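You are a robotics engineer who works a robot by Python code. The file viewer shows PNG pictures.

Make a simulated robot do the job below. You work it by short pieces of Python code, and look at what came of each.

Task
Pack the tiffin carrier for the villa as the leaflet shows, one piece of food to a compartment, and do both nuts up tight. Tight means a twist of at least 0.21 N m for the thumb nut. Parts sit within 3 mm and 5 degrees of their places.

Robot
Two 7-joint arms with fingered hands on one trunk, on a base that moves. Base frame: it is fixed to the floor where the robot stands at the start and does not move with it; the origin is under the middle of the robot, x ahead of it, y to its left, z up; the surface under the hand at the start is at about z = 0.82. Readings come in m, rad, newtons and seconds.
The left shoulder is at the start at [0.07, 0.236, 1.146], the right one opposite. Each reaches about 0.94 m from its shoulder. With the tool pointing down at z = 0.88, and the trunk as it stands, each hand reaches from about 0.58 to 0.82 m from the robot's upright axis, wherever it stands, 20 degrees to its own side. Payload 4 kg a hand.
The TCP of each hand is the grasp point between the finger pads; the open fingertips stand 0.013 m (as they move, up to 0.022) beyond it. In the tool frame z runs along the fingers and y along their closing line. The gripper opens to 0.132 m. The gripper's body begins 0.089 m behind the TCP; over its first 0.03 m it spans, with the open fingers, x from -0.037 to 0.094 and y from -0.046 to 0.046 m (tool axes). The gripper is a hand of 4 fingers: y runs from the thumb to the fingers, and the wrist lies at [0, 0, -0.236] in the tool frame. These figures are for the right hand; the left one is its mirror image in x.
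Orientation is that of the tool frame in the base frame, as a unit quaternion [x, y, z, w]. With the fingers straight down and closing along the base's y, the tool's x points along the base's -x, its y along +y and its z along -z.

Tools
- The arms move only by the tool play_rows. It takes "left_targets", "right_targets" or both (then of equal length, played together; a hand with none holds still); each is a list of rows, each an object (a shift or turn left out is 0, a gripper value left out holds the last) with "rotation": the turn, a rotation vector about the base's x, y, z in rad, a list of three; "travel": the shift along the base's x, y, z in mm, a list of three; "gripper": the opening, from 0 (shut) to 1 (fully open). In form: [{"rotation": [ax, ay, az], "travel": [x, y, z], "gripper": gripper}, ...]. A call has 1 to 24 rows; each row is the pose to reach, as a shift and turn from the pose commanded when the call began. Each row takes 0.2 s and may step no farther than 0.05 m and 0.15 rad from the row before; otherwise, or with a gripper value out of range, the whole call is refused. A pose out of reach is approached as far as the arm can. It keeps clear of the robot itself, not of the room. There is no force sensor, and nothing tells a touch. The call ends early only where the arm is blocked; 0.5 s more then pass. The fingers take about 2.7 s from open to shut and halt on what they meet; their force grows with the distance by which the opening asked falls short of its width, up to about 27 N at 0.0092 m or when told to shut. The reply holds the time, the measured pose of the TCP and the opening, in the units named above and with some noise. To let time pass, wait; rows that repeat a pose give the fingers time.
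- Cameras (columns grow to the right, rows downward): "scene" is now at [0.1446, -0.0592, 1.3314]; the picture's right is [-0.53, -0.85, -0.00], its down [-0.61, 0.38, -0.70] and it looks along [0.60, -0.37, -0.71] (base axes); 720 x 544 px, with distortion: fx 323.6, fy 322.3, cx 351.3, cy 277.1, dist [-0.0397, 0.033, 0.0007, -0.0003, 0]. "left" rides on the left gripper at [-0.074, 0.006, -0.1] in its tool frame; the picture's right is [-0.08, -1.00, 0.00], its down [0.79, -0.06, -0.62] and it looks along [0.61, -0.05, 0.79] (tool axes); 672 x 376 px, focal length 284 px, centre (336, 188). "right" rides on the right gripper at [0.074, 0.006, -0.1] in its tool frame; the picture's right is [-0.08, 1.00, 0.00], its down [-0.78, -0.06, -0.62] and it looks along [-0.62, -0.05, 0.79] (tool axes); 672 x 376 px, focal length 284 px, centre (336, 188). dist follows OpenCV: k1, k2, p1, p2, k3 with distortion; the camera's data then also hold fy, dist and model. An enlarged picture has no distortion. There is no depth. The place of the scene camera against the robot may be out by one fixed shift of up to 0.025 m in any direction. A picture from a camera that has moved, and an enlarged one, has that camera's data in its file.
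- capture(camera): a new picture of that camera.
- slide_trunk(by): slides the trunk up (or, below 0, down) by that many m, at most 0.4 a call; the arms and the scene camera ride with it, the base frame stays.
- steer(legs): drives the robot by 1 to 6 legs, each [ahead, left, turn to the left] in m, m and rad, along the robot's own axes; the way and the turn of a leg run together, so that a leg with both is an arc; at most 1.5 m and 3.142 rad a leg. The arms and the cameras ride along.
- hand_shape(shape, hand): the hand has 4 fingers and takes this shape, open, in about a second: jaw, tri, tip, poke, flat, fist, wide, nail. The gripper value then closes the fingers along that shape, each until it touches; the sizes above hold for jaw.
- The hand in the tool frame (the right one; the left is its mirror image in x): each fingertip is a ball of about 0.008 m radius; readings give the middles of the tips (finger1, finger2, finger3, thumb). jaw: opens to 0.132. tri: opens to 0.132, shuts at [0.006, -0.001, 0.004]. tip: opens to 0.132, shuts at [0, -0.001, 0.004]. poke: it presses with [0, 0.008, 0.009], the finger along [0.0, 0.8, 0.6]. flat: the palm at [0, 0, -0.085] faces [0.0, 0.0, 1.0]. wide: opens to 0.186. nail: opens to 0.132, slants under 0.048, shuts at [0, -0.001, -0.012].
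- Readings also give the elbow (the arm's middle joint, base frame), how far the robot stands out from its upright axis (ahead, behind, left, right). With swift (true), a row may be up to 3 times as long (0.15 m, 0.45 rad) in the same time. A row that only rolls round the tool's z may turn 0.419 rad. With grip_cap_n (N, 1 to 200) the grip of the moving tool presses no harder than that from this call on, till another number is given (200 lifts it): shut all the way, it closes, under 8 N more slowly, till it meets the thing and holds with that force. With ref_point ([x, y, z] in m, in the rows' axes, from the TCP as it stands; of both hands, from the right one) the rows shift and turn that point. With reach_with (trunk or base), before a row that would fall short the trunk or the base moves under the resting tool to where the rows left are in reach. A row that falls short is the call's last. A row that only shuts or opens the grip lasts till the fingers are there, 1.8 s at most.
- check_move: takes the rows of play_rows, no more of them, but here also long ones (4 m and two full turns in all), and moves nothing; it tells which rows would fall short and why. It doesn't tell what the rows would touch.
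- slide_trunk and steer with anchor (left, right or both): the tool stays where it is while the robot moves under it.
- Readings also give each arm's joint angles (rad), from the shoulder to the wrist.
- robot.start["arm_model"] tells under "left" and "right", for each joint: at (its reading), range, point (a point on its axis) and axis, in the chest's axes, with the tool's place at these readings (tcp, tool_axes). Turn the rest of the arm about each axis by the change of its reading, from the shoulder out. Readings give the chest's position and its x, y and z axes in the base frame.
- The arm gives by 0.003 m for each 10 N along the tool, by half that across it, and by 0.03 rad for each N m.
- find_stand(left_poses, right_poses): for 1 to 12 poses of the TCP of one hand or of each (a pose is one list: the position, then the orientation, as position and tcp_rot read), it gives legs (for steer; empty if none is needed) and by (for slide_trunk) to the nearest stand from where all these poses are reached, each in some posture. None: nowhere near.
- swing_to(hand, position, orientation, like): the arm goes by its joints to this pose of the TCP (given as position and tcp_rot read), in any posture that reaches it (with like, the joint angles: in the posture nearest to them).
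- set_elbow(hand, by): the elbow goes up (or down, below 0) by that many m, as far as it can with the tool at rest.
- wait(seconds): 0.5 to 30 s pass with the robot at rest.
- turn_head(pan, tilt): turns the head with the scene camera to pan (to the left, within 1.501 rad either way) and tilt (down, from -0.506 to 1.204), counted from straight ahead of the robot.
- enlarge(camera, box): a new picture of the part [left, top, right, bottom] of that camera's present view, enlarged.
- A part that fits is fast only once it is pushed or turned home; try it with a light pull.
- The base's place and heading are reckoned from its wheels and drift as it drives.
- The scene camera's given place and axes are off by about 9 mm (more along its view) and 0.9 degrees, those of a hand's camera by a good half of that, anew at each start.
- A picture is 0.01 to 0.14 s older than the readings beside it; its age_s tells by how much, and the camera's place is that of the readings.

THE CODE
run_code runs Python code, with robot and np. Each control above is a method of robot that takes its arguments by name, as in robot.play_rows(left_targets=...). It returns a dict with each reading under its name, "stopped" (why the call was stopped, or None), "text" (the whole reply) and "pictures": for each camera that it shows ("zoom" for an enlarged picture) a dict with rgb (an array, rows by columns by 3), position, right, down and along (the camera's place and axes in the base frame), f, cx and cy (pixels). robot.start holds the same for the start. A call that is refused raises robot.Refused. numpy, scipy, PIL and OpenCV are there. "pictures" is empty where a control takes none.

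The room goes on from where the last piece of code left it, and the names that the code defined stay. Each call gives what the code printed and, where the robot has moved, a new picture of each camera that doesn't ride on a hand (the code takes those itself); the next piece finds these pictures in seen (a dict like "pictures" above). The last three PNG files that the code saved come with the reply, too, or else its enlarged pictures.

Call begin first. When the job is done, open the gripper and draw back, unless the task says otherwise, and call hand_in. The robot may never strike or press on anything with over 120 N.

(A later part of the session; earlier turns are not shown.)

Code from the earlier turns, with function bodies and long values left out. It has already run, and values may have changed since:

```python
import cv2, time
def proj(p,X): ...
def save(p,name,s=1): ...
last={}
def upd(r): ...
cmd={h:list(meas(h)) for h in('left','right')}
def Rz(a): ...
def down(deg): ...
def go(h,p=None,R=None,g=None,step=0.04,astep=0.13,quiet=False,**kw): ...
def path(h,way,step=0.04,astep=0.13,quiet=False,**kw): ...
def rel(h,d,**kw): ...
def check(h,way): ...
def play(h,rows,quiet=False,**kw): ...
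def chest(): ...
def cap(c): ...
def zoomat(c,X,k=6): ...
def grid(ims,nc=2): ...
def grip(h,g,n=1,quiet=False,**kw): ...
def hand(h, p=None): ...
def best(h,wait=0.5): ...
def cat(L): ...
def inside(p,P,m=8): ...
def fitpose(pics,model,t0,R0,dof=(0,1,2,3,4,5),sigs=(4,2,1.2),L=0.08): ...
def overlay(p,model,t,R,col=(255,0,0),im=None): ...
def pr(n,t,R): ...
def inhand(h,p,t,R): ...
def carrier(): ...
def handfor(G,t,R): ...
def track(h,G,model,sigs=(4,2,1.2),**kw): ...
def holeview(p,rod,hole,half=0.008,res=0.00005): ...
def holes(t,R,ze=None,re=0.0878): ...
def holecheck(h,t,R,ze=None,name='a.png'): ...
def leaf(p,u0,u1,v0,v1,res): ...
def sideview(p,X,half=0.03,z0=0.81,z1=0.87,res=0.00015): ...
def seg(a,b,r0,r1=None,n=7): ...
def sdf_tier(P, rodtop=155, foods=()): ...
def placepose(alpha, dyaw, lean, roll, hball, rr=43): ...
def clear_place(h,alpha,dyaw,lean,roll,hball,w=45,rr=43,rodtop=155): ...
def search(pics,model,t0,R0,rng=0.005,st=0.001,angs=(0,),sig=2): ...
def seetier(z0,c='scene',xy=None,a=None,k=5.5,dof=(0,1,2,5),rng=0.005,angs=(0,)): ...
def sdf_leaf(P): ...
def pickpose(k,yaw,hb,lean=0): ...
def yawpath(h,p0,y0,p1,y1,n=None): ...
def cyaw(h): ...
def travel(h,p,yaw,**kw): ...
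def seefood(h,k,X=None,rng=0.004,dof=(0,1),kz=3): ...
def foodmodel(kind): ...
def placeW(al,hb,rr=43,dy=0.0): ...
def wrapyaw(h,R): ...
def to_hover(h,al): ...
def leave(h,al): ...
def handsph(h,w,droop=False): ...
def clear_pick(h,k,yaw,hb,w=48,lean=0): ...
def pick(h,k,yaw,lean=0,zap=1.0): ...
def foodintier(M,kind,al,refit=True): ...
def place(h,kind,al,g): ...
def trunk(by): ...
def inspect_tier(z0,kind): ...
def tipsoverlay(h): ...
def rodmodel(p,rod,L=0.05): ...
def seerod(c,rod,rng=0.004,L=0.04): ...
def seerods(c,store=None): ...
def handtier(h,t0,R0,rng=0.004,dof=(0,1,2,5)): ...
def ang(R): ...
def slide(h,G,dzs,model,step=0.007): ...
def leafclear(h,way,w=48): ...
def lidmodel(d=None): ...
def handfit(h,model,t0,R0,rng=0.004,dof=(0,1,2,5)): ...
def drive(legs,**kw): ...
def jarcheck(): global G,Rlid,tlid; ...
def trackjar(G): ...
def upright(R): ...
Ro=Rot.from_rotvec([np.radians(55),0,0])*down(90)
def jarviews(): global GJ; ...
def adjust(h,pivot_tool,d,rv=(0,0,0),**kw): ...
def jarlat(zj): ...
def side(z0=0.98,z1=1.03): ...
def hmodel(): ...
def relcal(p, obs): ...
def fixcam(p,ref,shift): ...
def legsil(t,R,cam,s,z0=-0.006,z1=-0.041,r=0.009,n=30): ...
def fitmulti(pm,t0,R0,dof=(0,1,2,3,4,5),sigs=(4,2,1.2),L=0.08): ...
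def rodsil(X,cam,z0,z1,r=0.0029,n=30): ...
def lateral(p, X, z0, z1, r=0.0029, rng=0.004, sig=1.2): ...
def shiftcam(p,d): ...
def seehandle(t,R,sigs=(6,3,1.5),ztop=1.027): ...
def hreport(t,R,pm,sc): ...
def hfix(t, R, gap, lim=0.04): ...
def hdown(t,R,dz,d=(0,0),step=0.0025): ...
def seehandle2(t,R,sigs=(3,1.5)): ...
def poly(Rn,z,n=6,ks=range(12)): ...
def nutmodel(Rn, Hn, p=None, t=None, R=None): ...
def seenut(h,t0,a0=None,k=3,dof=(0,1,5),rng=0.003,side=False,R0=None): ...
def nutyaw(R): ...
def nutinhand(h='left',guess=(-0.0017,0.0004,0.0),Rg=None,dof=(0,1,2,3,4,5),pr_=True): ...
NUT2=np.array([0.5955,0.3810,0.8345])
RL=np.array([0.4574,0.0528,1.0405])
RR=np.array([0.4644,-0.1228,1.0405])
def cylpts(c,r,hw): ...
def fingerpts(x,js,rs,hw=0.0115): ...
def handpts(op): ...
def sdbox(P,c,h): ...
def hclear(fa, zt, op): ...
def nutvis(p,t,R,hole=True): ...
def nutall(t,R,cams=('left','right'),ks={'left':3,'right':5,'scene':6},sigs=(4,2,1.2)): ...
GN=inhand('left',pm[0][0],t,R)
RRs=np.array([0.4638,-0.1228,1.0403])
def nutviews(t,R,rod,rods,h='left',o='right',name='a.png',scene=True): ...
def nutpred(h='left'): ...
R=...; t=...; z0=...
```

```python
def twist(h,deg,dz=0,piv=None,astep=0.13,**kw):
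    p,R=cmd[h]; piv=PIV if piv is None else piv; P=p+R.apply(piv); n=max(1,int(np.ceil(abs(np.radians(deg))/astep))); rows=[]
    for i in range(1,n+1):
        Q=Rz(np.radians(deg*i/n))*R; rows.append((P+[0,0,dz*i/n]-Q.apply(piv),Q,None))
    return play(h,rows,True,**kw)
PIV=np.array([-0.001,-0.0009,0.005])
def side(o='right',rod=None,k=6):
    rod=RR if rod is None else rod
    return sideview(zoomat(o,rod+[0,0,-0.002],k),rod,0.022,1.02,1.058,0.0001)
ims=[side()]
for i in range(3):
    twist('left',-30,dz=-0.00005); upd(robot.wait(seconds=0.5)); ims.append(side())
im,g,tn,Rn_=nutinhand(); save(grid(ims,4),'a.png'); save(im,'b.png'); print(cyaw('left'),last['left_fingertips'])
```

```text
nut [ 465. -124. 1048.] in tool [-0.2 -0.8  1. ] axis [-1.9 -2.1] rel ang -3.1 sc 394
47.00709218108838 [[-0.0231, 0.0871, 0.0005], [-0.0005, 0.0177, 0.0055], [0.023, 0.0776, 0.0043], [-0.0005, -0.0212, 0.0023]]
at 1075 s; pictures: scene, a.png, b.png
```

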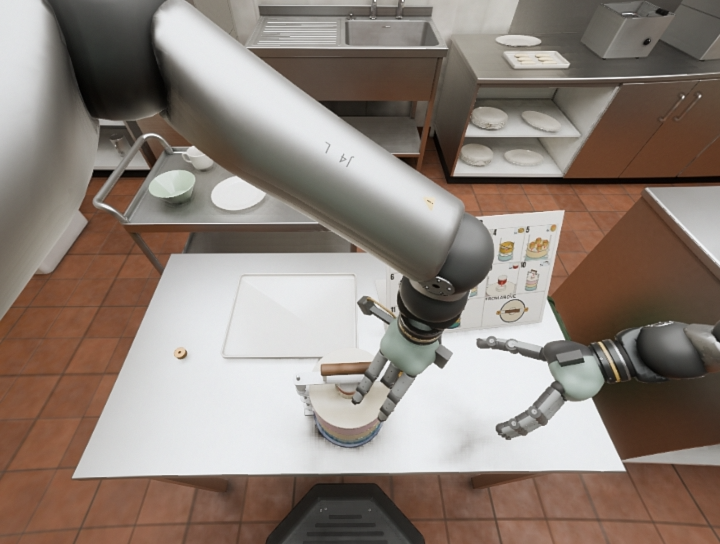

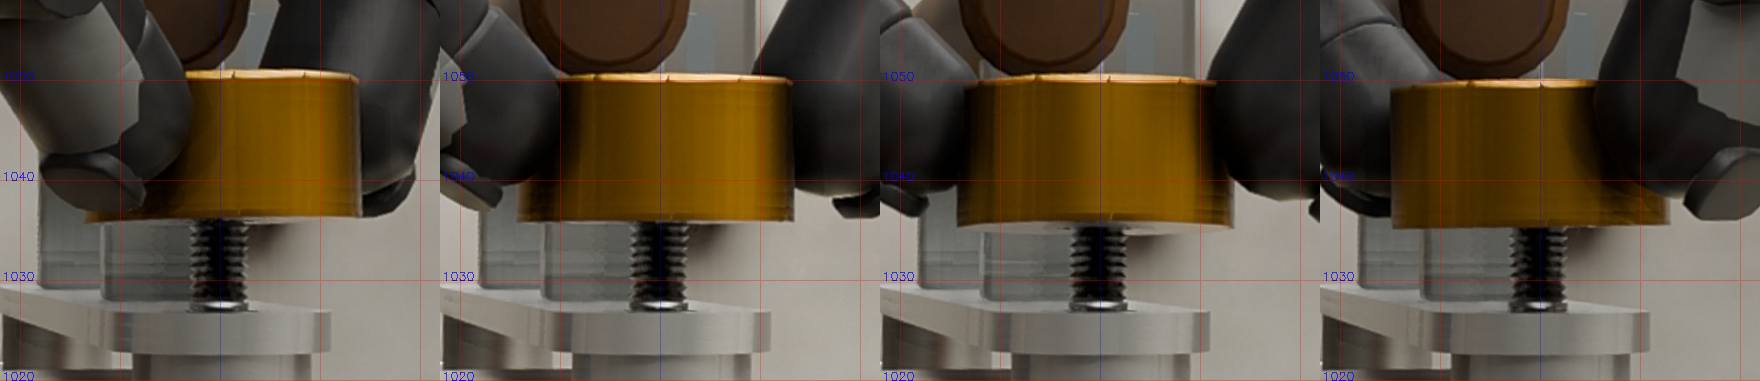

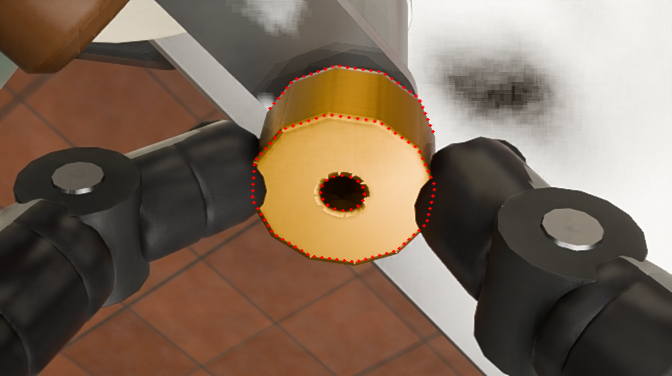

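```python
def gapmeas(o='right',rod=None,zg=None,show_=False):
    rod=RR if rod is None else rod
    Z=zoomat(o,rod+[0,0,-0.002],6); d=rod[:2]-Z['position'][:2]; D=np.linalg.norm(d); d/=D; e=np.array([d[1],-d[0],0]); d=np.r_[d,0]
    def strip(off,a0,a1,z0,z1,res=0.00005):
        a=np.arange(a0,a1,res*2); b=np.arange(z0,z1,res); Aa,Bz=np.meshgrid(a,b)
        P=np.array([rod[0],rod[1],0])-d*off+Aa.reshape(-1,1)*e+Bz.reshape(-1,1)*[0,0,1]; uv=proj(Z,P)-0.5
        return a,b,cv2.remap(Z['rgb'],uv[:,0].reshape(Aa.shape).astype(np.float32),uv[:,1].reshape(Aa.shape).astype(np.float32),cv2.INTER_CUBIC).astype(float)
    # plate's lower front edge against the leg, and the leg's sides
    a,b,im=strip(0.010,-0.002,0.002,1.018,1.0255); pr_=gaussian_filter1d(im.mean((1,2)),3,order=1); zp=b[np.argmax(np.abs(pr_[5:-5]))+5]+0.004
    lat=lateral(Z,rod,1.008,1.02,0.009,0.006)[0]
    a,b,im=strip(0.0135,lat-0.002,lat+0.002,zp+0.002,1.06); br=((im[...,0]-im[...,2])/(im.sum(2)+30)).mean(1); m=br>0.2
    # longest run of brass
    idx=np.flatnonzero(np.diff(np.r_[0,m,0])); runs=idx.reshape(-1,2); r=runs[np.argmax(runs[:,1]-runs[:,0])] if len(runs) else (0,1)
    zb,zt=b[r[0]],b[r[1]-1]
    return dict(zp=zp,zb=zb,zt=zt,lat=lat,Z=Z)
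from scipy.ndimage import gaussian_filter1d
def gp(m): print('plate %.2f nut bottom %.2f top %.2f gap %.2f leg lat %.2f hand z %.1f'%(m['zp']*1000,m['zb']*1000,m['zt']*1000,(m['zb']-m['zp'])*1000,m['lat']*1000,best('left',0)[0][2]*1000))
gp(gapmeas()); ims=[side()]
for dz in(-0.0012,0.0012,0.0012):
    rel('left',[0,0,dz],step=0.0006,quiet=True); upd(robot.wait(seconds=0.5)); gp(gapmeas()); ims.append(side())
save(grid(ims,4),'a.png')
```

```text
plate 1026.95 nut bottom 1035.05 top 1048.65 gap 8.10 leg lat -0.10 hand z 1049.7
plate 1027.00 nut bottom 1034.90 top 1048.35 gap 7.90 leg lat -0.05 hand z 1049.2
plate 1027.00 nut bottom 1035.85 top 1049.40 gap 8.85 leg lat -0.00 hand z 1050.1
plate 1026.95 nut bottom 1036.20 top 1049.60 gap 9.25 leg lat -0.05 hand z 1050.2
at 1078 s; pictures: scene, a.png
```

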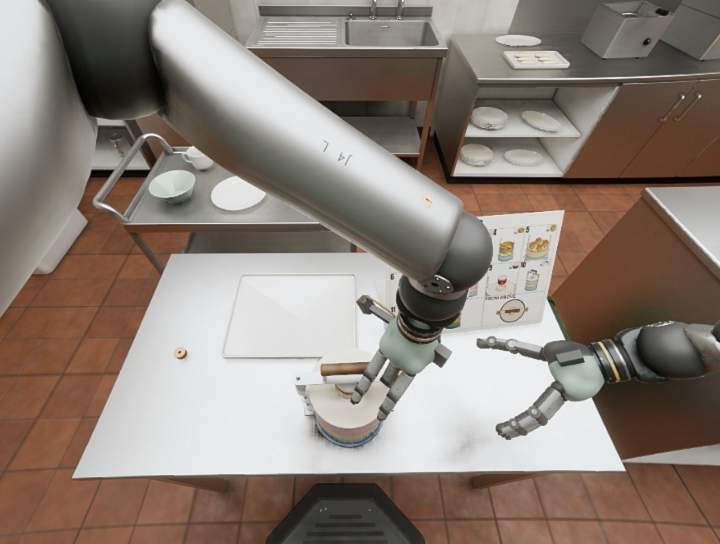

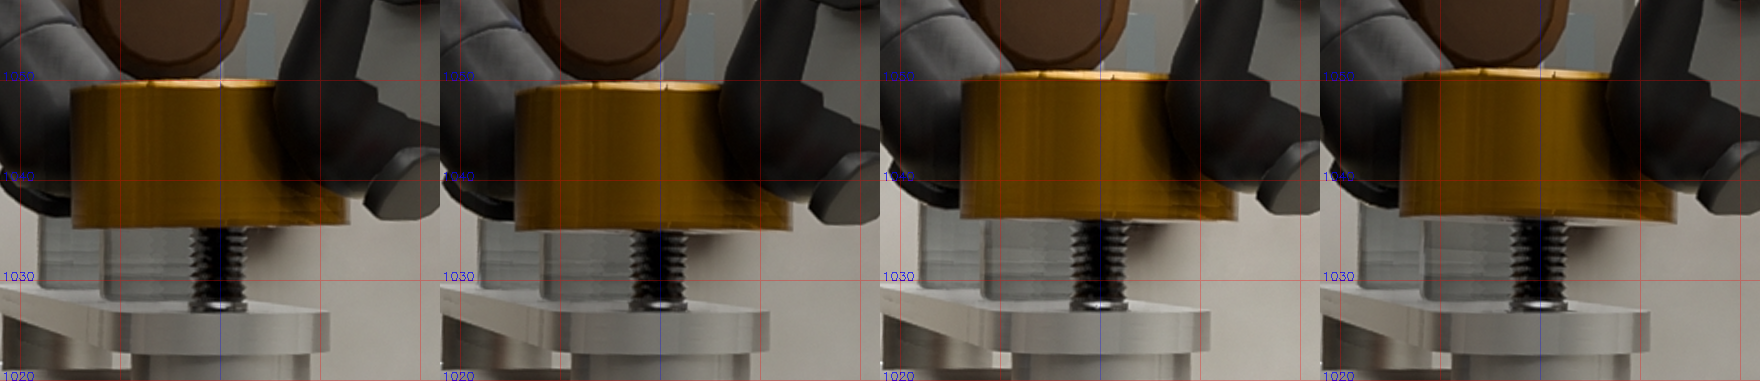

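```python
ims=[]
for dz in(-0.0024,-0.001,-0.001,-0.001):
    rel('left',[0,0,dz],step=0.0008,quiet=True); upd(robot.wait(seconds=0.5)); m=gapmeas(); gp(m); ims.append(side()); print('   cmd z %.1f'%(cmd['left'][0][2]*1000),last['left_fingertips'][1],last['left_fingertips'][3])
    if len(ims)>1 and z0-m['zt']<0.0002: break
    z0=m['zt']
save(grid(ims,4),'a.png')
```

```text
plate 1027.00 nut bottom 1033.95 top 1047.55 gap 6.95 leg lat -0.10 hand z 1048.2
   cmd z 1049.4 [-0.0009, 0.0169, 0.0053] [-0.0005, -0.0212, 0.0023]
plate 1027.00 nut bottom 1034.00 top 1047.55 gap 7.00 leg lat -0.10 hand z 1048.3
   cmd z 1048.4 [-0.0009, 0.0169, 0.0053] [-0.0005, -0.0212, 0.0023]
at 1081 s; pictures: scene, a.png
```

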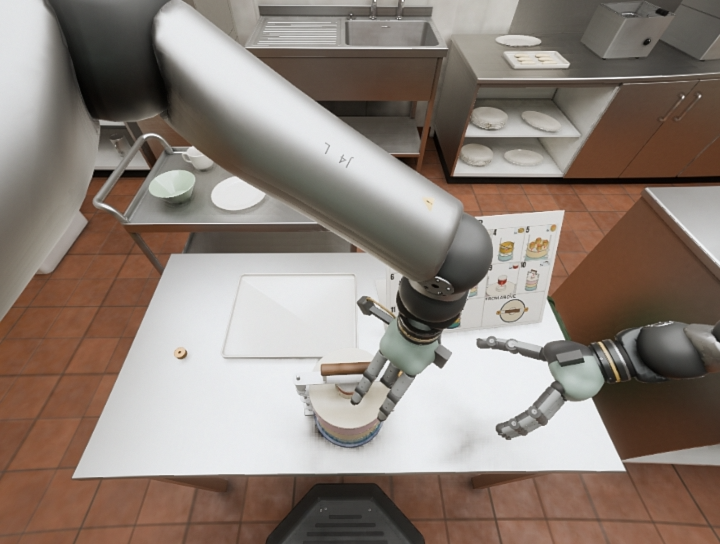

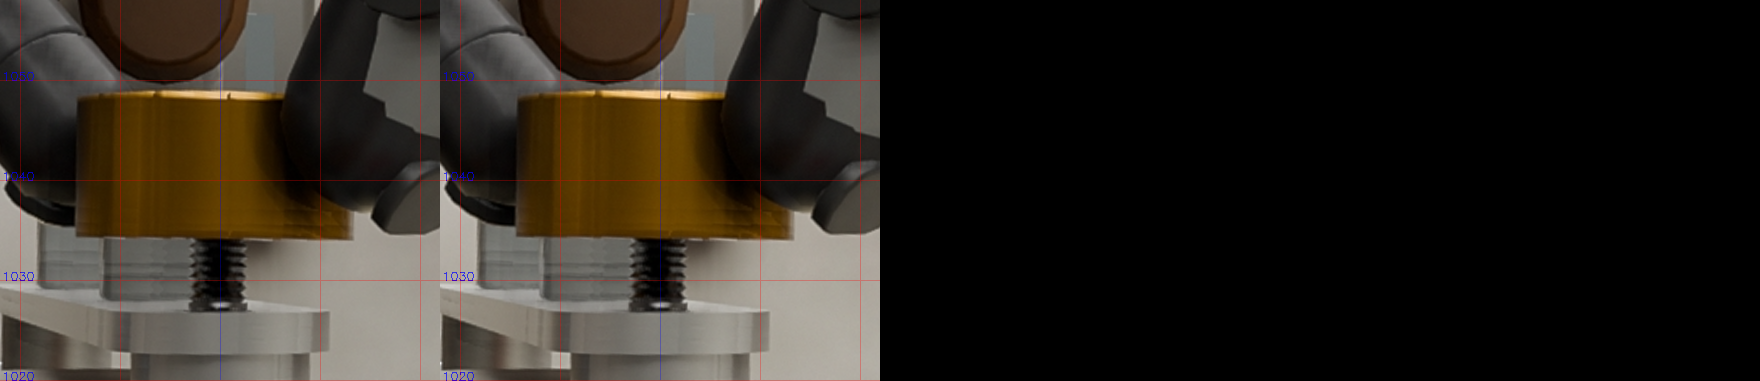

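```python
ims=[]
for dz in(-0.0015,):
    rel('left',[0,0,dz],step=0.0008,quiet=True); upd(robot.wait(seconds=0.5)); m=gapmeas(); gp(m); ims.append(side()); print('   cmd z %.1f'%(cmd['left'][0][2]*1000),last['left_fingertips'][1],last['left_fingertips'][3])
im,g,tn,Rn_=nutinhand(); ims.append(im)
save(grid(ims,4),'a.png')
```

```text
plate 1026.95 nut bottom 1031.90 top 1045.45 gap 4.95 leg lat -0.10 hand z 1045.5
   cmd z 1046.9 [-0.0009, 0.0169, 0.0053] [-0.0005, -0.0212, 0.0023]
nut [ 464.3 -124.6 1043.4] in tool [-0.  -1.2  1.2] axis [-0.7 -1.4] rel ang -3.5 sc 415
at 1082 s; pictures: scene
```

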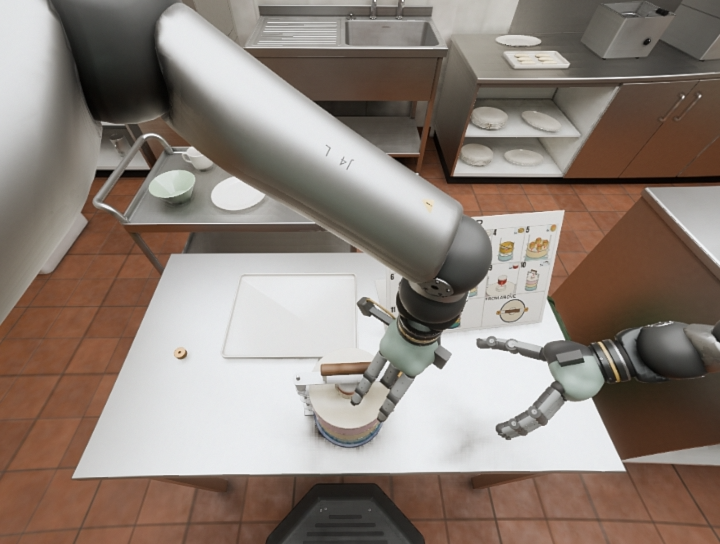

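```python
ims=[]; z0=m['zt']
for dz in(-0.0015,-0.0015,-0.0012):
    rel('left',[0,0,dz],step=0.0008,quiet=True); upd(robot.wait(seconds=0.5)); m=gapmeas(); gp(m); ims.append(side()); print('   cmd z %.1f'%(cmd['left'][0][2]*1000),last['left_fingertips'][1],last['left_fingertips'][3])
    if (m['zt']-(cmd['left'][0][2]-0.0012))>0.0017 or m['zb']-m['zp']<0.0006: break
save(grid(ims,3),'a.png')
```

```text
plate 1026.90 nut bottom 1030.45 top 1044.05 gap 3.55 leg lat -0.05 hand z 1045.6
   cmd z 1045.4 [-0.0009, 0.0169, 0.0053] [-0.0005, -0.0212, 0.0023]
plate 1026.95 nut bottom 1030.45 top 1044.05 gap 3.50 leg lat -0.05 hand z 1045.0
   cmd z 1043.9 [-0.0009, 0.0169, 0.0053] [-0.0005, -0.0212, 0.0023]
plate 1027.00 nut bottom 1030.50 top 1044.15 gap 3.50 leg lat -0.00 hand z 1044.6
   cmd z 1042.7 [-0.0009, 0.0169, 0.0053] [-0.0005, -0.0212, 0.0023]
at 1085 s; pictures: scene, a.png
```

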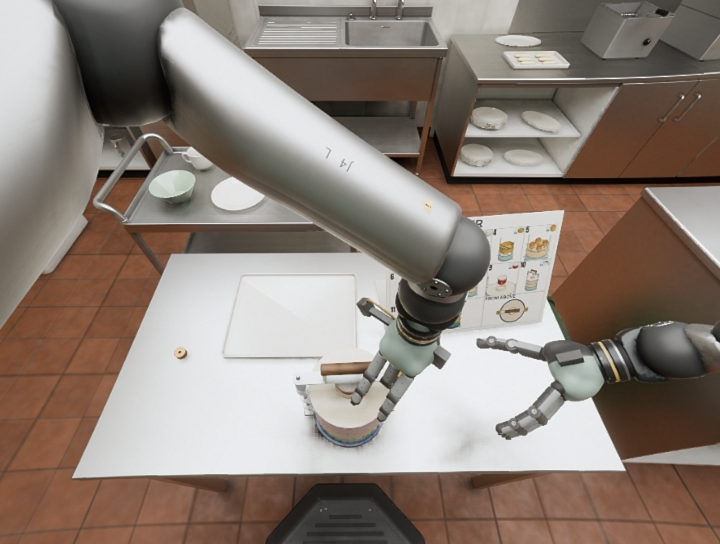

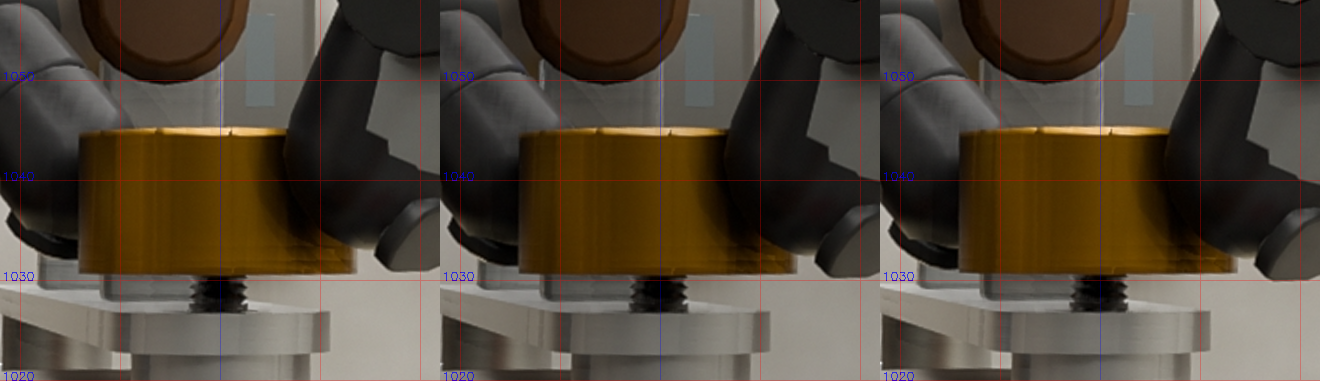

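```python
def nutown(h,guess=(0,0,0),a=None):
    p=cap(h); th,Rh=hand(h,p); Z,tn,Rn_,sc,md=seenut(h,th+Rh.apply(guess),a,dof=(0,1,2,5),side=True); th,Rh=hand(h,Z); g=Rh.inv().apply(tn-th)
    x=Rh.apply([-1,0,0]); ra=(nutyaw(Rn_)-np.degrees(np.arctan2(x[1],x[0]))+15)%30-15
    return g,ra,tn,nutyaw(Rn_),overlay(Z,md,tn,Rn_),sc
def approach(h,P,yaw,tol=0.0007,n=3,g0=(-0.0003,-0.0004),zt=None):
    # open hand round the nut: turn to yaw about the vertical, centre on the nut by own camera
    y0=cyaw(h); p0=cmd[h][0]; k=max(1,int(np.ceil(abs(yaw-y0)/30)))
    path(h,[(p0+(np.array(P)-p0)*i/k,down(y0+(yaw-y0)*i/k)) for i in range(1,k+1)],astep=0.14,quiet=True); upd(robot.wait(seconds=0.5))
    for i in range(n+1):
        g,ra,tn,ny,im,sc=nutown(h); e=np.array([g[0]-g0[0],g[1]-g0[1],0 if zt is None else g[2]-zt])
        if i==n or (np.hypot(e[0],e[1])<tol and abs(e[2])<0.0012) or sc<250: break
        rel(h,cmd[h][1].apply(e*[1,1,0.7]),quiet=True); upd(robot.wait(seconds=0.5))
    print('  at yaw %.0f nut in tool'%yaw,np.round(g*1000,1),'rel ang %.1f sc %.0f it %d cmd'%(ra,sc,i),np.round(cmd[h][0]*1000,1))
    return g,ra,im
rel('left',[0,0,0.0012],quiet=True); grip('left',0.29,1); upd(robot.wait(seconds=0.5)); gp(gapmeas())
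g,ra,tn,ny,im0,sc=nutown('left'); print(g,ra,tn,ny)
g,ra,im1=approach('left',[RR[0],RR[1],1.044],135,zt=0.0)
a=side(); grip('left',0,1,grip_cap_n=8); upd(robot.wait(seconds=0.5)); gp(gapmeas()); b=side()
g,ra,tn,ny,im2,sc=nutown('left'); print(g,ra)
twist('left',-90,dz=-0.0003,piv=np.array([g[0],g[1],0.005])); upd(robot.wait(seconds=0.5)); gp(gapmeas()); c=side()
g,ra,tn,ny,im3,sc=nutown('left'); print(g,ra)
save(grid([a,b,c],3),'a.png'); save(grid([im0,im1,im2,im3]),'b.png')
```

```text
left g 0.29 w 0.0382 [[-0.0228, 0.0952, -0.0061], [0.0001, 0.0273, 0.0047], [0.0227, 0.0996, -0.0098], [0.0001, -0.0299, 0.004]]
plate 1026.95 nut bottom 1030.45 top 1044.15 gap 3.50 leg lat -0.10 hand z 1043.4
[ 0.0011 -0.0024  0.0006] -3.273583265944275 [ 0.4632 -0.1242  1.0427] 13.65348556898597
  at yaw 135 nut in tool [-0.8 -1.  -0.2] rel ang -2.0 sc 481 it 3 cmd [ 465.8 -124.5 1045.9]
left g 0 w 0.0225 [[-0.0234, 0.0924, -0.0031], [-0.0002, 0.0176, 0.0051], [0.0233, 0.0918, -0.0035], [0.0003, -0.0208, 0.0036]]
plate 1027.00 nut bottom 1030.55 top 1044.30 gap 3.55 leg lat -0.10 hand z 1044.8
[-0.0007 -0.0007 -0.0003] -2.1958304640008635
plate 1026.95 nut bottom 1030.25 top 1043.90 gap 3.30 leg lat -0.05 hand z 1044.7
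[ 0.0007 -0.0008  0.0021] -1.4528628536787664
at 1100 s; pictures: scene, a.png, b.png
```

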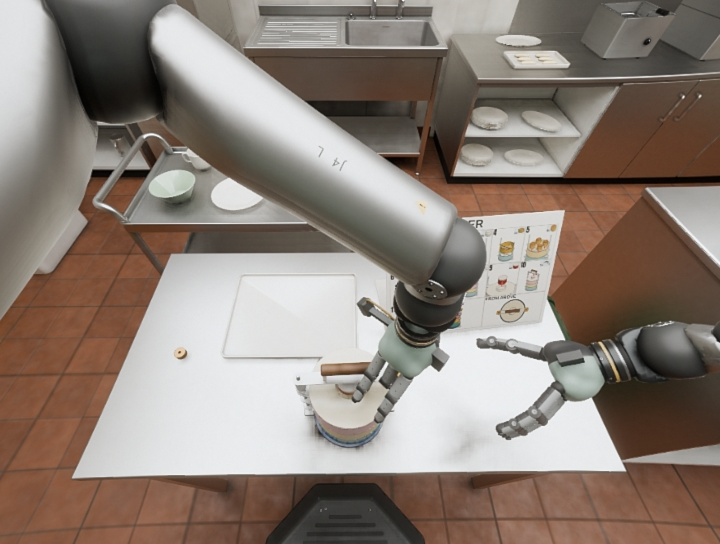

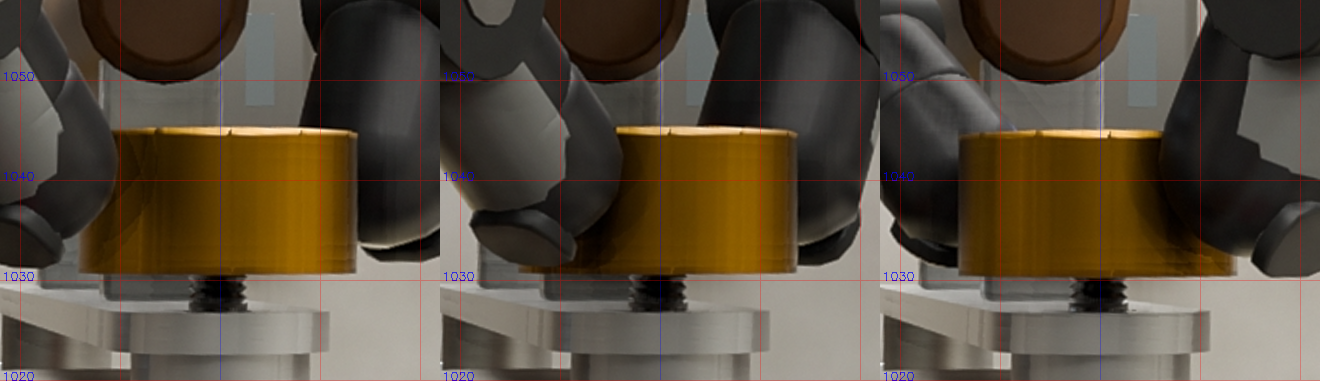

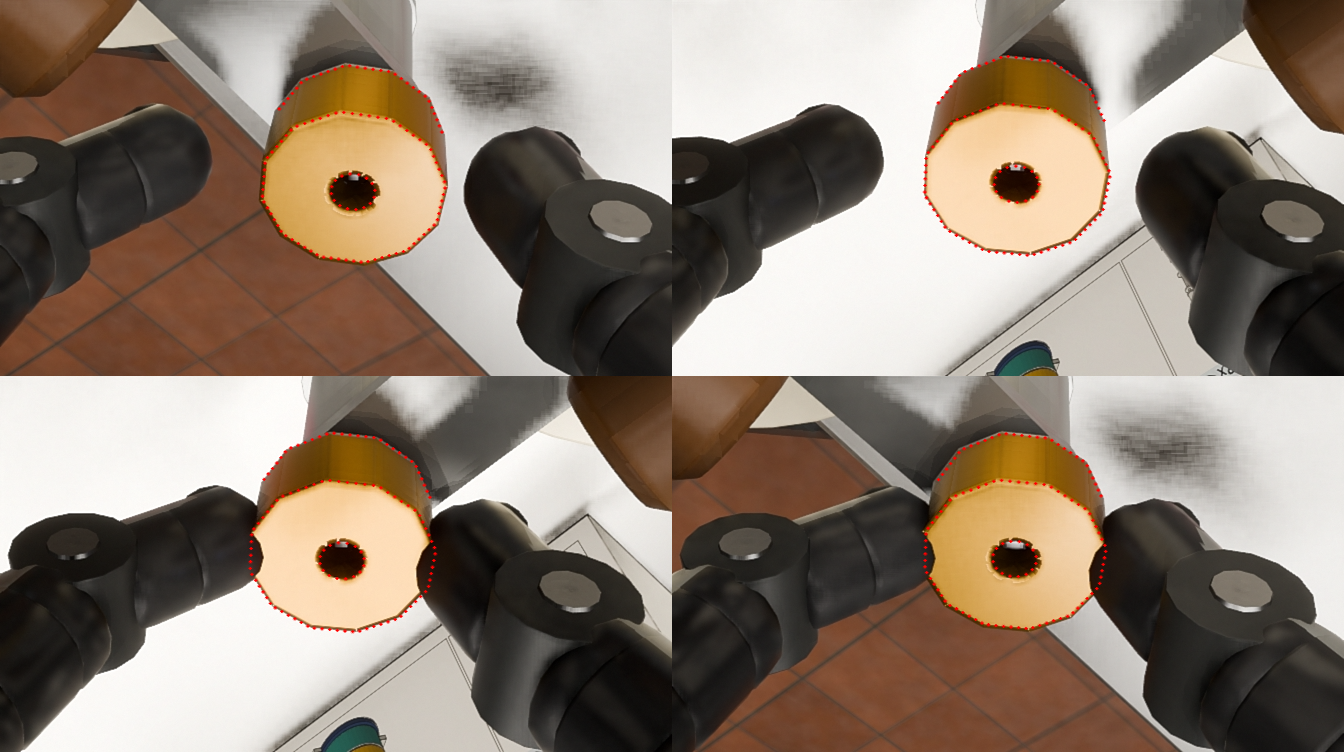

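```python
def gq(m): return (m['zb']-m['zp'])
def stroke(h,P,y0,deg=90,capn=8,dz=-0.0003,zt=0.0,n=2,meas_=None):
    grip(h,0.29,1,quiet=True)
    g,ra,im=approach(h,P,y0,tol=0.0009,n=n,zt=zt); P=cmd[h][0].copy()
    grip(h,0,1,quiet=True,grip_cap_n=capn); upd(robot.wait(seconds=0.5))
    twist(h,-deg,dz=dz,piv=np.array([g[0],-0.0007,0.005])); upd(robot.wait(seconds=0.5))
    g2,ra2,tn,ny,im2,sc=nutown(h); print('  after: in tool',np.round(g2*1000,1),'slip %.1f'%((ra2-ra+15)%30-15),end=' ')
    return P+[0,0,dz],im,im2
P=np.array([0.4655,-0.1240,1.0452]); ims=[]
for k in range(5):
    P,im,im2=stroke('left',P,135); m=gapmeas(); gp(m); ims.append(side())
    if gq(m)<0.0007 or abs(m['lat'])>0.003: break
save(grid(ims,3),'a.png'); save(grid([im,im2]),'b.png')
```

```text
at yaw 135 nut in tool [ 0.2 -0.3 -1. ] rel ang -1.6 sc 489 it 0 cmd [ 465.5 -124.  1045.2]
  after: in tool [ 1.8 -0.5  1.3] slip 0.3 plate 1027.00 nut bottom 1030.00 top 1043.65 gap 3.00 leg lat -0.10 hand z 1043.5
  at yaw 135 nut in tool [-1.4 -0.7  0. ] rel ang -1.5 sc 477 it 2 cmd [ 465.8 -125.6 1045.5]
  after: in tool [-0.1 -0.7  2.1] slip 0.2 plate 1026.95 nut bottom 1029.65 top 1043.35 gap 2.70 leg lat -0.15 hand z 1044.3
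  at yaw 135 nut in tool [ 0.1  0.1 -0.1] rel ang -1.4 sc 491 it 1 cmd [ 465.6 -123.9 1045.3]
  after: in tool [ 1.3 -0.3  1.7] slip -0.0 plate 1027.00 nut bottom 1029.50 top 1043.15 gap 2.50 leg lat -0.10 hand z 1043.6
  at yaw 135 nut in tool [-0.5  0.3 -0. ] rel ang -1.7 sc 489 it 0 cmd [ 465.6 -123.9 1045. ]
  after: in tool [ 1.1 -0.9  2.2] slip 0.3 plate 1027.00 nut bottom 1029.25 top 1042.90 gap 2.25 leg lat -0.15 hand z 1043.7
  at yaw 135 nut in tool [ 0.1 -0.9 -0. ] rel ang -1.2 sc 488 it 1 cmd [ 465.3 -124.9 1044.8]
  after: in tool [1.3 0.2 2.4] slip -0.1 plate 1027.00 nut bottom 1029.00 top 1042.65 gap 2.00 leg lat -0.20 hand z 1043.9
at 1157 s; pictures: scene, a.png, b.png
```

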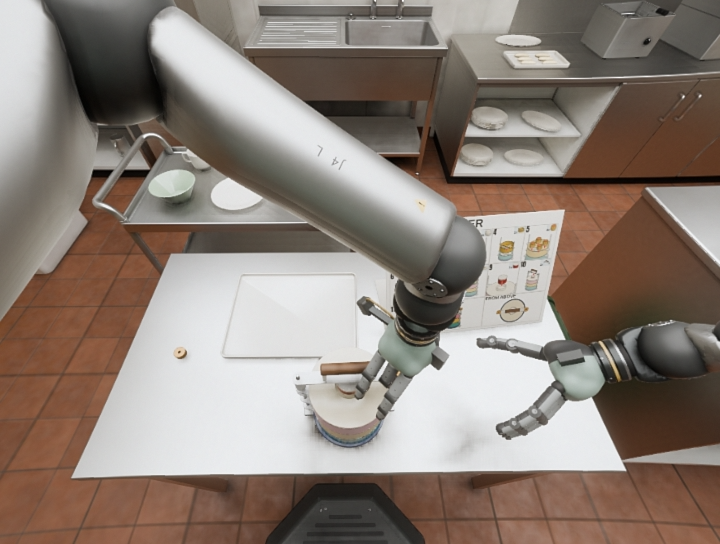

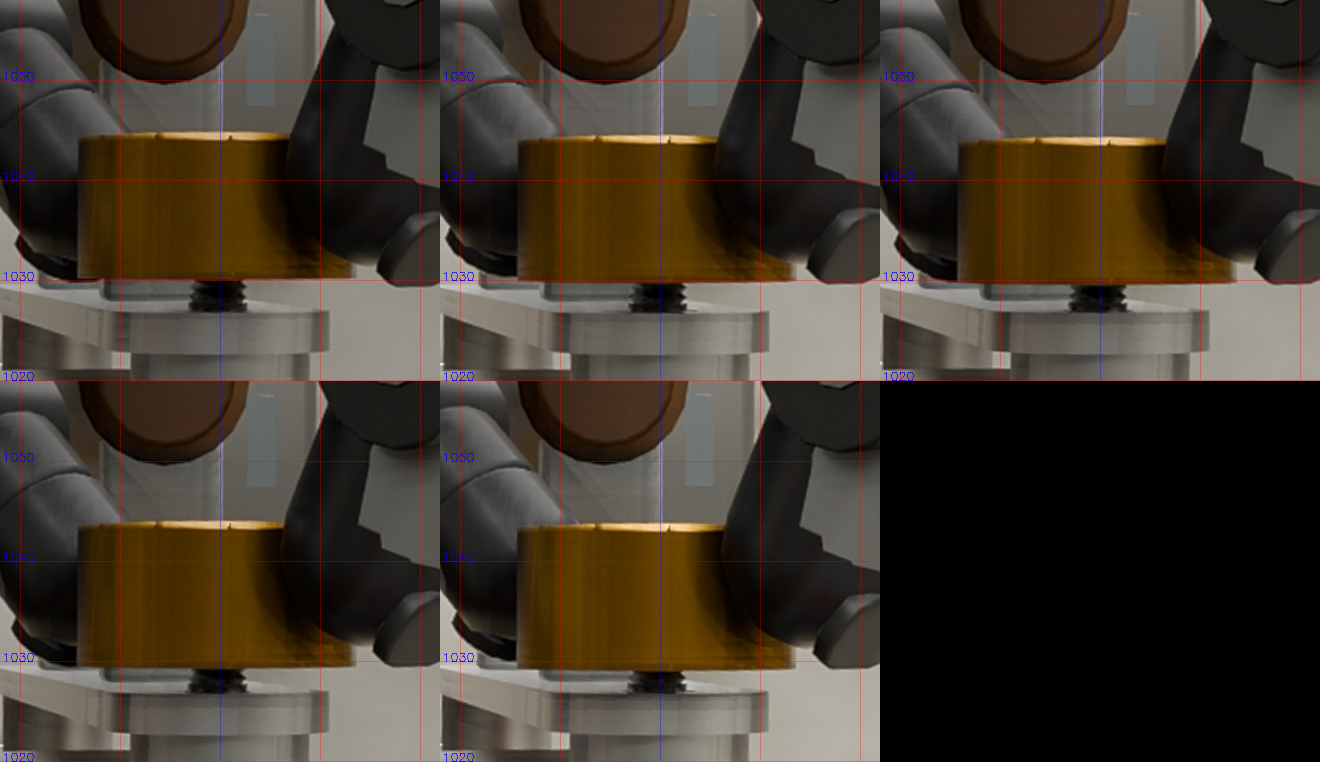

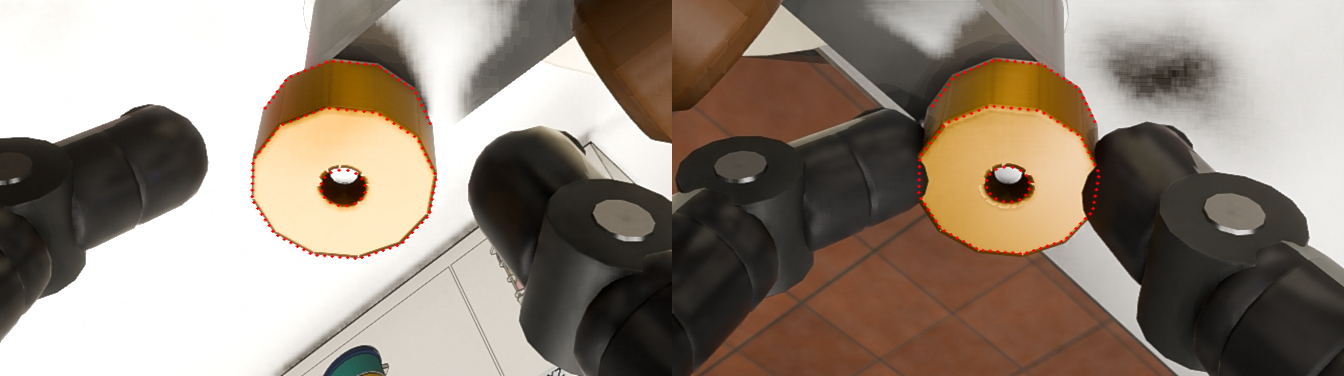

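```python
ims=[]
for k in range(7):
    P,im,im2=stroke('left',P+[0,0,0.0001],135,zt=0.0003,dz=-0.00025); m=gapmeas(); gp(m); ims.append(side())
    if m['zt']-m['zp']<0.01365+0.0004 or abs(m['lat'])>0.003: break
save(grid(ims[-6:],3),'a.png'); save(grid([im,im2]),'b.png')
```

```text
at yaw 135 nut in tool [-0.3 -0.9  0.2] rel ang -1.1 sc 453 it 0 cmd [ 465.3 -124.9 1044.6]
  after: in tool [ 0.8 -0.1  2.2] slip 0.0 plate 1026.95 nut bottom 1028.95 top 1042.35 gap 2.00 leg lat -0.20 hand z 1043.1
  at yaw 135 nut in tool [-0.6 -0.3 -0.2] rel ang -1.2 sc 475 it 0 cmd [ 465.3 -124.9 1044.5]
  after: in tool [ 0.6 -1.   2.1] slip 0.3 plate 1026.95 nut bottom 1028.95 top 1042.10 gap 2.00 leg lat -0.20 hand z 1042.7
  at yaw 135 nut in tool [-0.5 -0.8  0.1] rel ang -0.9 sc 488 it 0 cmd [ 465.3 -124.9 1044.3]
  after: in tool [ 0.7 -0.5  2.3] slip 0.1 plate 1027.00 nut bottom 1029.00 top 1041.90 gap 2.00 leg lat -0.25 hand z 1043.2
  at yaw 135 nut in tool [-0.3 -0.3  0.5] rel ang -0.6 sc 473 it 0 cmd [ 465.3 -124.9 1044.2]
  after: in tool [ 0.6 -0.1  2.4] slip -0.2 plate 1026.95 nut bottom 1028.95 top 1041.60 gap 2.00 leg lat -0.20 hand z 1043.1
  at yaw 135 nut in tool [-0.8  0.1  0.5] rel ang -0.5 sc 491 it 1 cmd [ 465.8 -123.9 1044.1]
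  after: in tool [ 0.8 -0.6  2.2] slip 0.1 plate 1026.95 nut bottom 1028.95 top 1041.35 gap 2.00 leg lat -0.25 hand z 1042.5
  at yaw 135 nut in tool [-0.5  0.2  0.3] rel ang -0.8 sc 485 it 0 cmd [ 465.8 -123.9 1044. ]
  after: in tool [ 1.  -0.3  2.5] slip -0.3 plate 1026.95 nut bottom 1028.95 top 1041.10 gap 2.00 leg lat -0.35 hand z 1042.9
  at yaw 135 nut in tool [ 0.1 -0.2  0.2] rel ang -0.5 sc 494 it 1 cmd [ 464.8 -124.7 1043.7]
  after: in tool [ 1.2 -0.8  2.2] slip -0.0 plate 1028.75 nut bottom 1030.75 top 1040.85 gap 2.00 leg lat -0.35 hand z 1042.1
at 1233 s; pictures: scene, a.png, b.png
```

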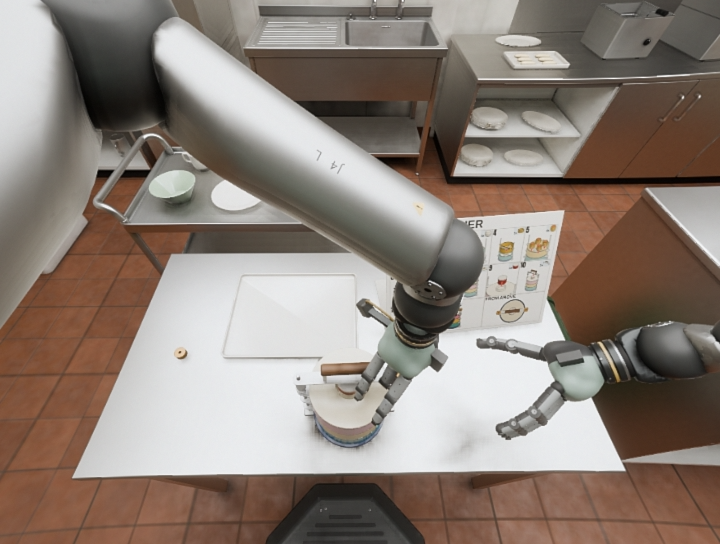

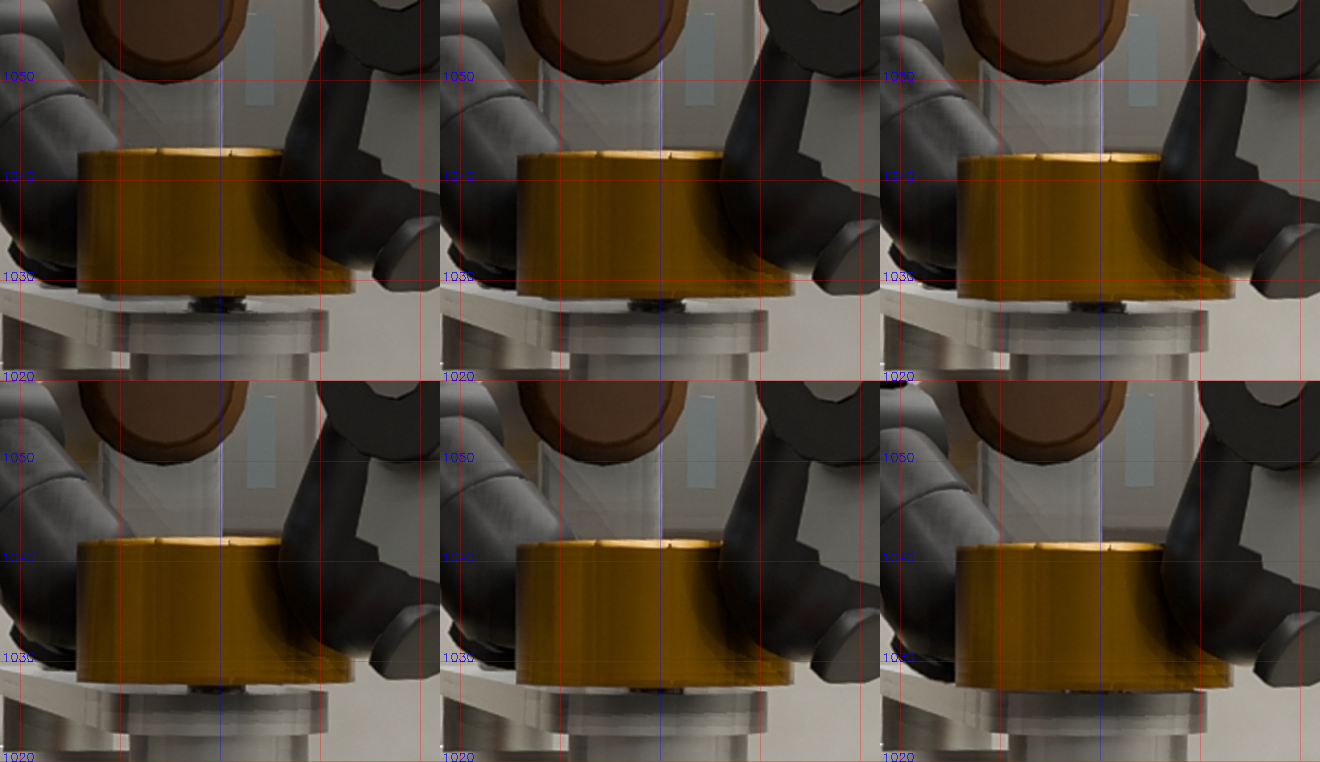

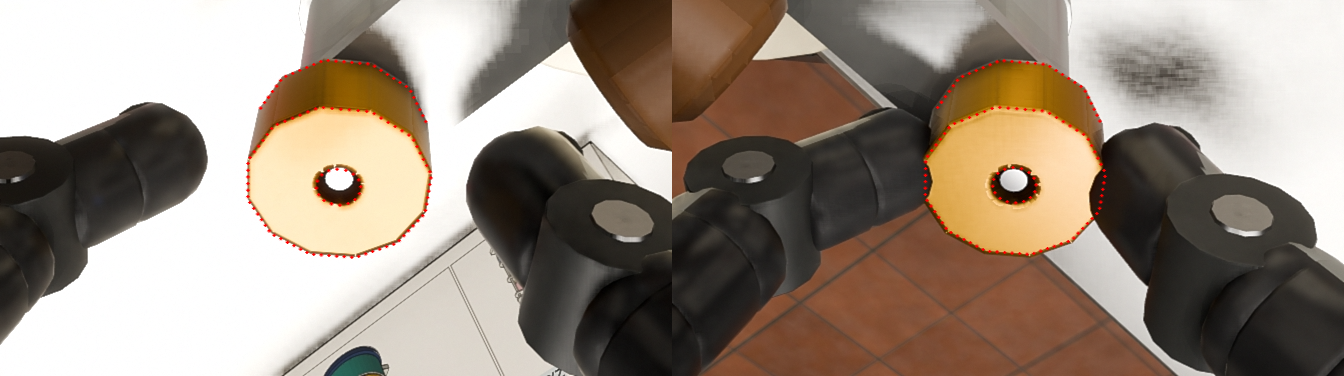

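```python
grip('left',0.31,1); rel('left',[0,0,0.075],step=0.02,quiet=True)
way=[([0.48,-0.05,1.14],down(70)),([0.54,0.2,1.13],down(88)),([NUT2[0],NUT2[1],0.95],down(88)),([NUT2[0],NUT2[1],0.865],down(88))]
print(check('left',way)); path('left',way,step=0.035,quiet=True); upd(robot.wait(seconds=0.6))
Z,tn,Rn_,sc,md=seenut('left',NUT2,None,rng=0.006,side=True); print(tn,nutyaw(Rn_),sc,chest()[0])
Z,tn,Rn_,sc,md=seenut('left',tn,nutyaw(Rn_),dof=(0,1,2,5),side=True); print(tn,nutyaw(Rn_),sc)
save(overlay(Z,md,tn,Rn_),'a.png')
```

```text
left g 0.31 w 0.0394 [[-0.0229, 0.1013, -0.0117], [0.0003, 0.029, 0.0058], [0.0232, 0.101, -0.0099], [-0.0001, -0.0297, 0.0043]]
every row is in reach
left fingertips at the last pose, as now bent (base frame): [[0.58, 0.007, 0.874], [0.641, -0.037, 0.858], [0.565, -0.037, 0.874], [0.697, -0.054, 0.86]]
[0.5965 0.3796 0.8345] -5.075109409652037 433.8281134269875 [ 0.0997 -0.0184  1.4057]
[0.5962 0.3804 0.8365] -4.472804900160442 477.6587072113727
at 1243 s; pictures: scene, a.png
```

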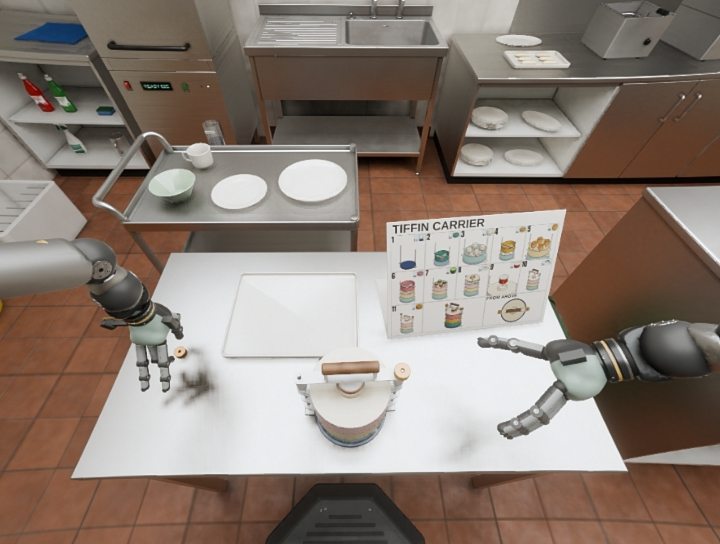

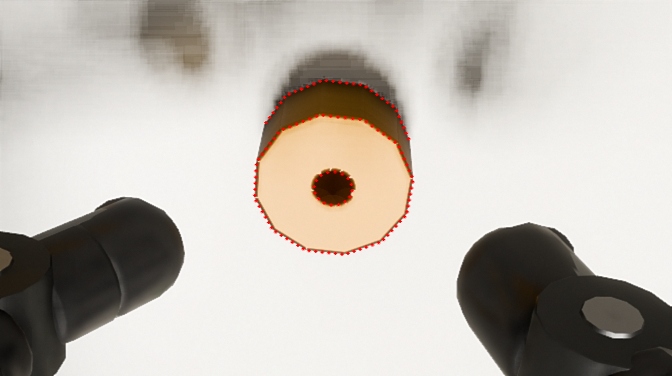

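```python
go('left',[0.5962,0.3802,0.838],down(86),step=0.008,quiet=True); upd(robot.wait(seconds=0.5))
g,ra,im=approach('left',[0.5962,0.3802,0.836],86,zt=0.0,g0=(-0.0004,-0.0003))
grip('left',0,2,grip_cap_n=5); upd(robot.wait(seconds=0.6))
rel('left',[0,0,0.016],step=0.008,quiet=True); rel('left',[0,0,0.05],step=0.02,quiet=True); grip('left',0,1,grip_cap_n=8); upd(robot.wait(seconds=0.5)); im3,g,tn,Rn_=nutinhand()
Ro2=Rz(np.radians(14))*Ro; Po2=np.array([0.545,-0.25,1.035])
print(check('right',[(Po2,Ro2)])); go('right',Po2,Ro2,quiet=True); upd(robot.wait(seconds=0.6))
ZR=zoomat('right',RL,6); print(ZR['position']); save(sideview(ZR,RL,0.03,1.01,1.07,0.0001),'a.png'); save(grid([im,im3]),'b.png')
RODL=RL.copy(); sL=seerod('scene',RL); print(sL[0])
```

```text
at yaw 86 nut in tool [-0.4 -0.7 -0.7] rel ang -0.4 sc 443 it 1 cmd [595.4 381.1 836.1]
left g 0 w 0.0215 [[-0.0232, 0.0904, -0.0028], [-0.0001, 0.02, 0.0046], [0.0232, 0.0931, -0.0041], [0.0007, -0.0197, 0.0045]]
left g 0 w 0.0201 [[-0.0222, 0.0792, 0.0025], [0.0006, 0.0191, 0.0061], [0.0228, 0.0802, 0.0021], [0.0007, -0.0197, 0.0045]]
nut [594.6 382.5 901.2] in tool [-0.1  0.8 -0.6] axis [-0.8 -0.3] rel ang -2.3 sc 477
every row is in reach
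right fingertips at the last pose, as now bent (base frame): [[0.379, -0.649, 1.013], [0.379, -0.635, 1.032], [0.38, -0.622, 1.051], [0.529, -0.641, 1.033]]
[ 0.5655 -0.3635  1.0306]
[0.4568 0.0529 1.0405]
at 1254 s; pictures: scene, a.png, b.png
```

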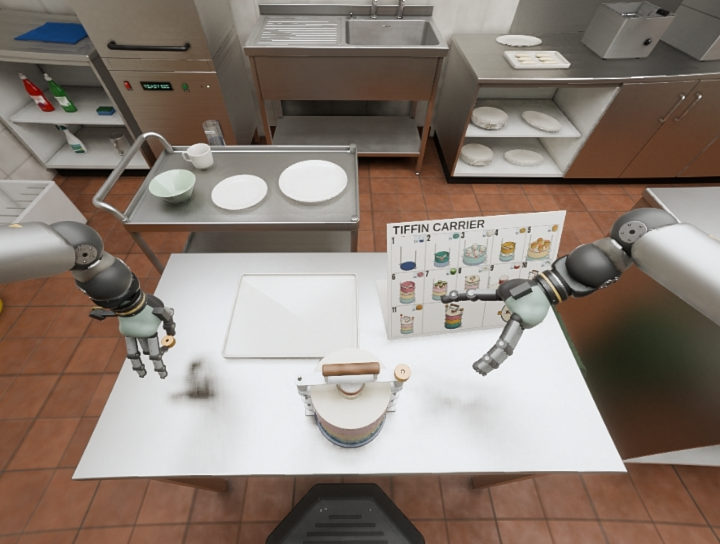

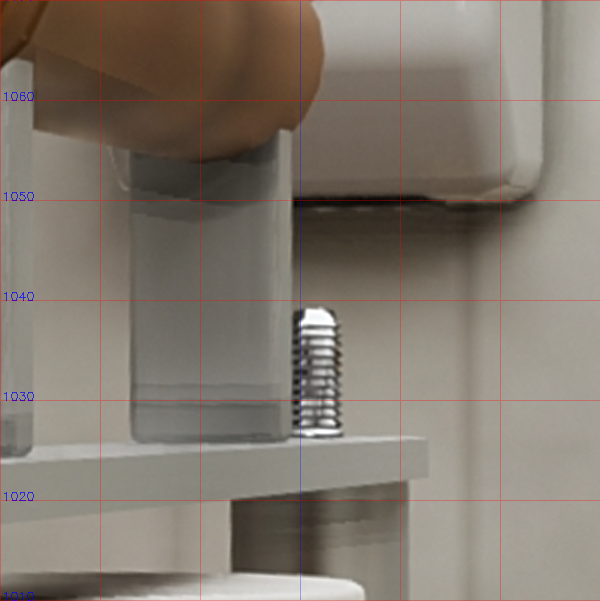

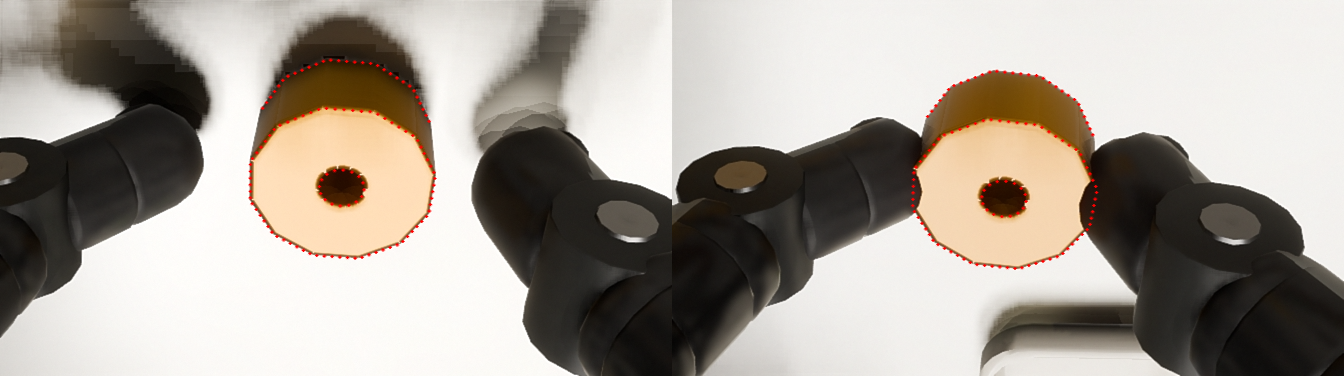

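```python
Ro2=Rz(np.radians(30))*Ro; Po2=np.array([0.595,-0.175,1.04])
print(check('right',[(Po2,Ro2)]))
Hp=Ro2.apply(np.array([[0.1,0,-0.12],[0.1,0.03,-0.14],[0.1,-0.03,-0.14],[0,-0.085,0],[0,-0.085,-0.04],[0,0.085,0],[0.04,-0.046,-0.14],[0.05,0,-0.236]]))+Po2; print(np.round(Hp,3)); print(np.round(sdf_leaf(Hp),3))
```

```text
every row is in reach
right fingertips at the last pose, as now bent (base frame): [[0.452, -0.61, 1.018], [0.449, -0.597, 1.037], [0.445, -0.584, 1.056], [0.594, -0.561, 1.038]]
[[ 0.673 -0.31   1.027]
 [ 0.655 -0.339  1.038]
 [ 0.707 -0.309  1.038]
 [ 0.669 -0.132  1.04 ]
 [ 0.685 -0.161  1.063]
 [ 0.521 -0.218  1.04 ]
 [ 0.704 -0.271  1.088]
 [ 0.706 -0.367  1.134]]
[1032.783 1032.782 1032.754 1032.795 1032.763 1032.874 1032.721 1032.672]
at 1254 s; pictures: scene
```

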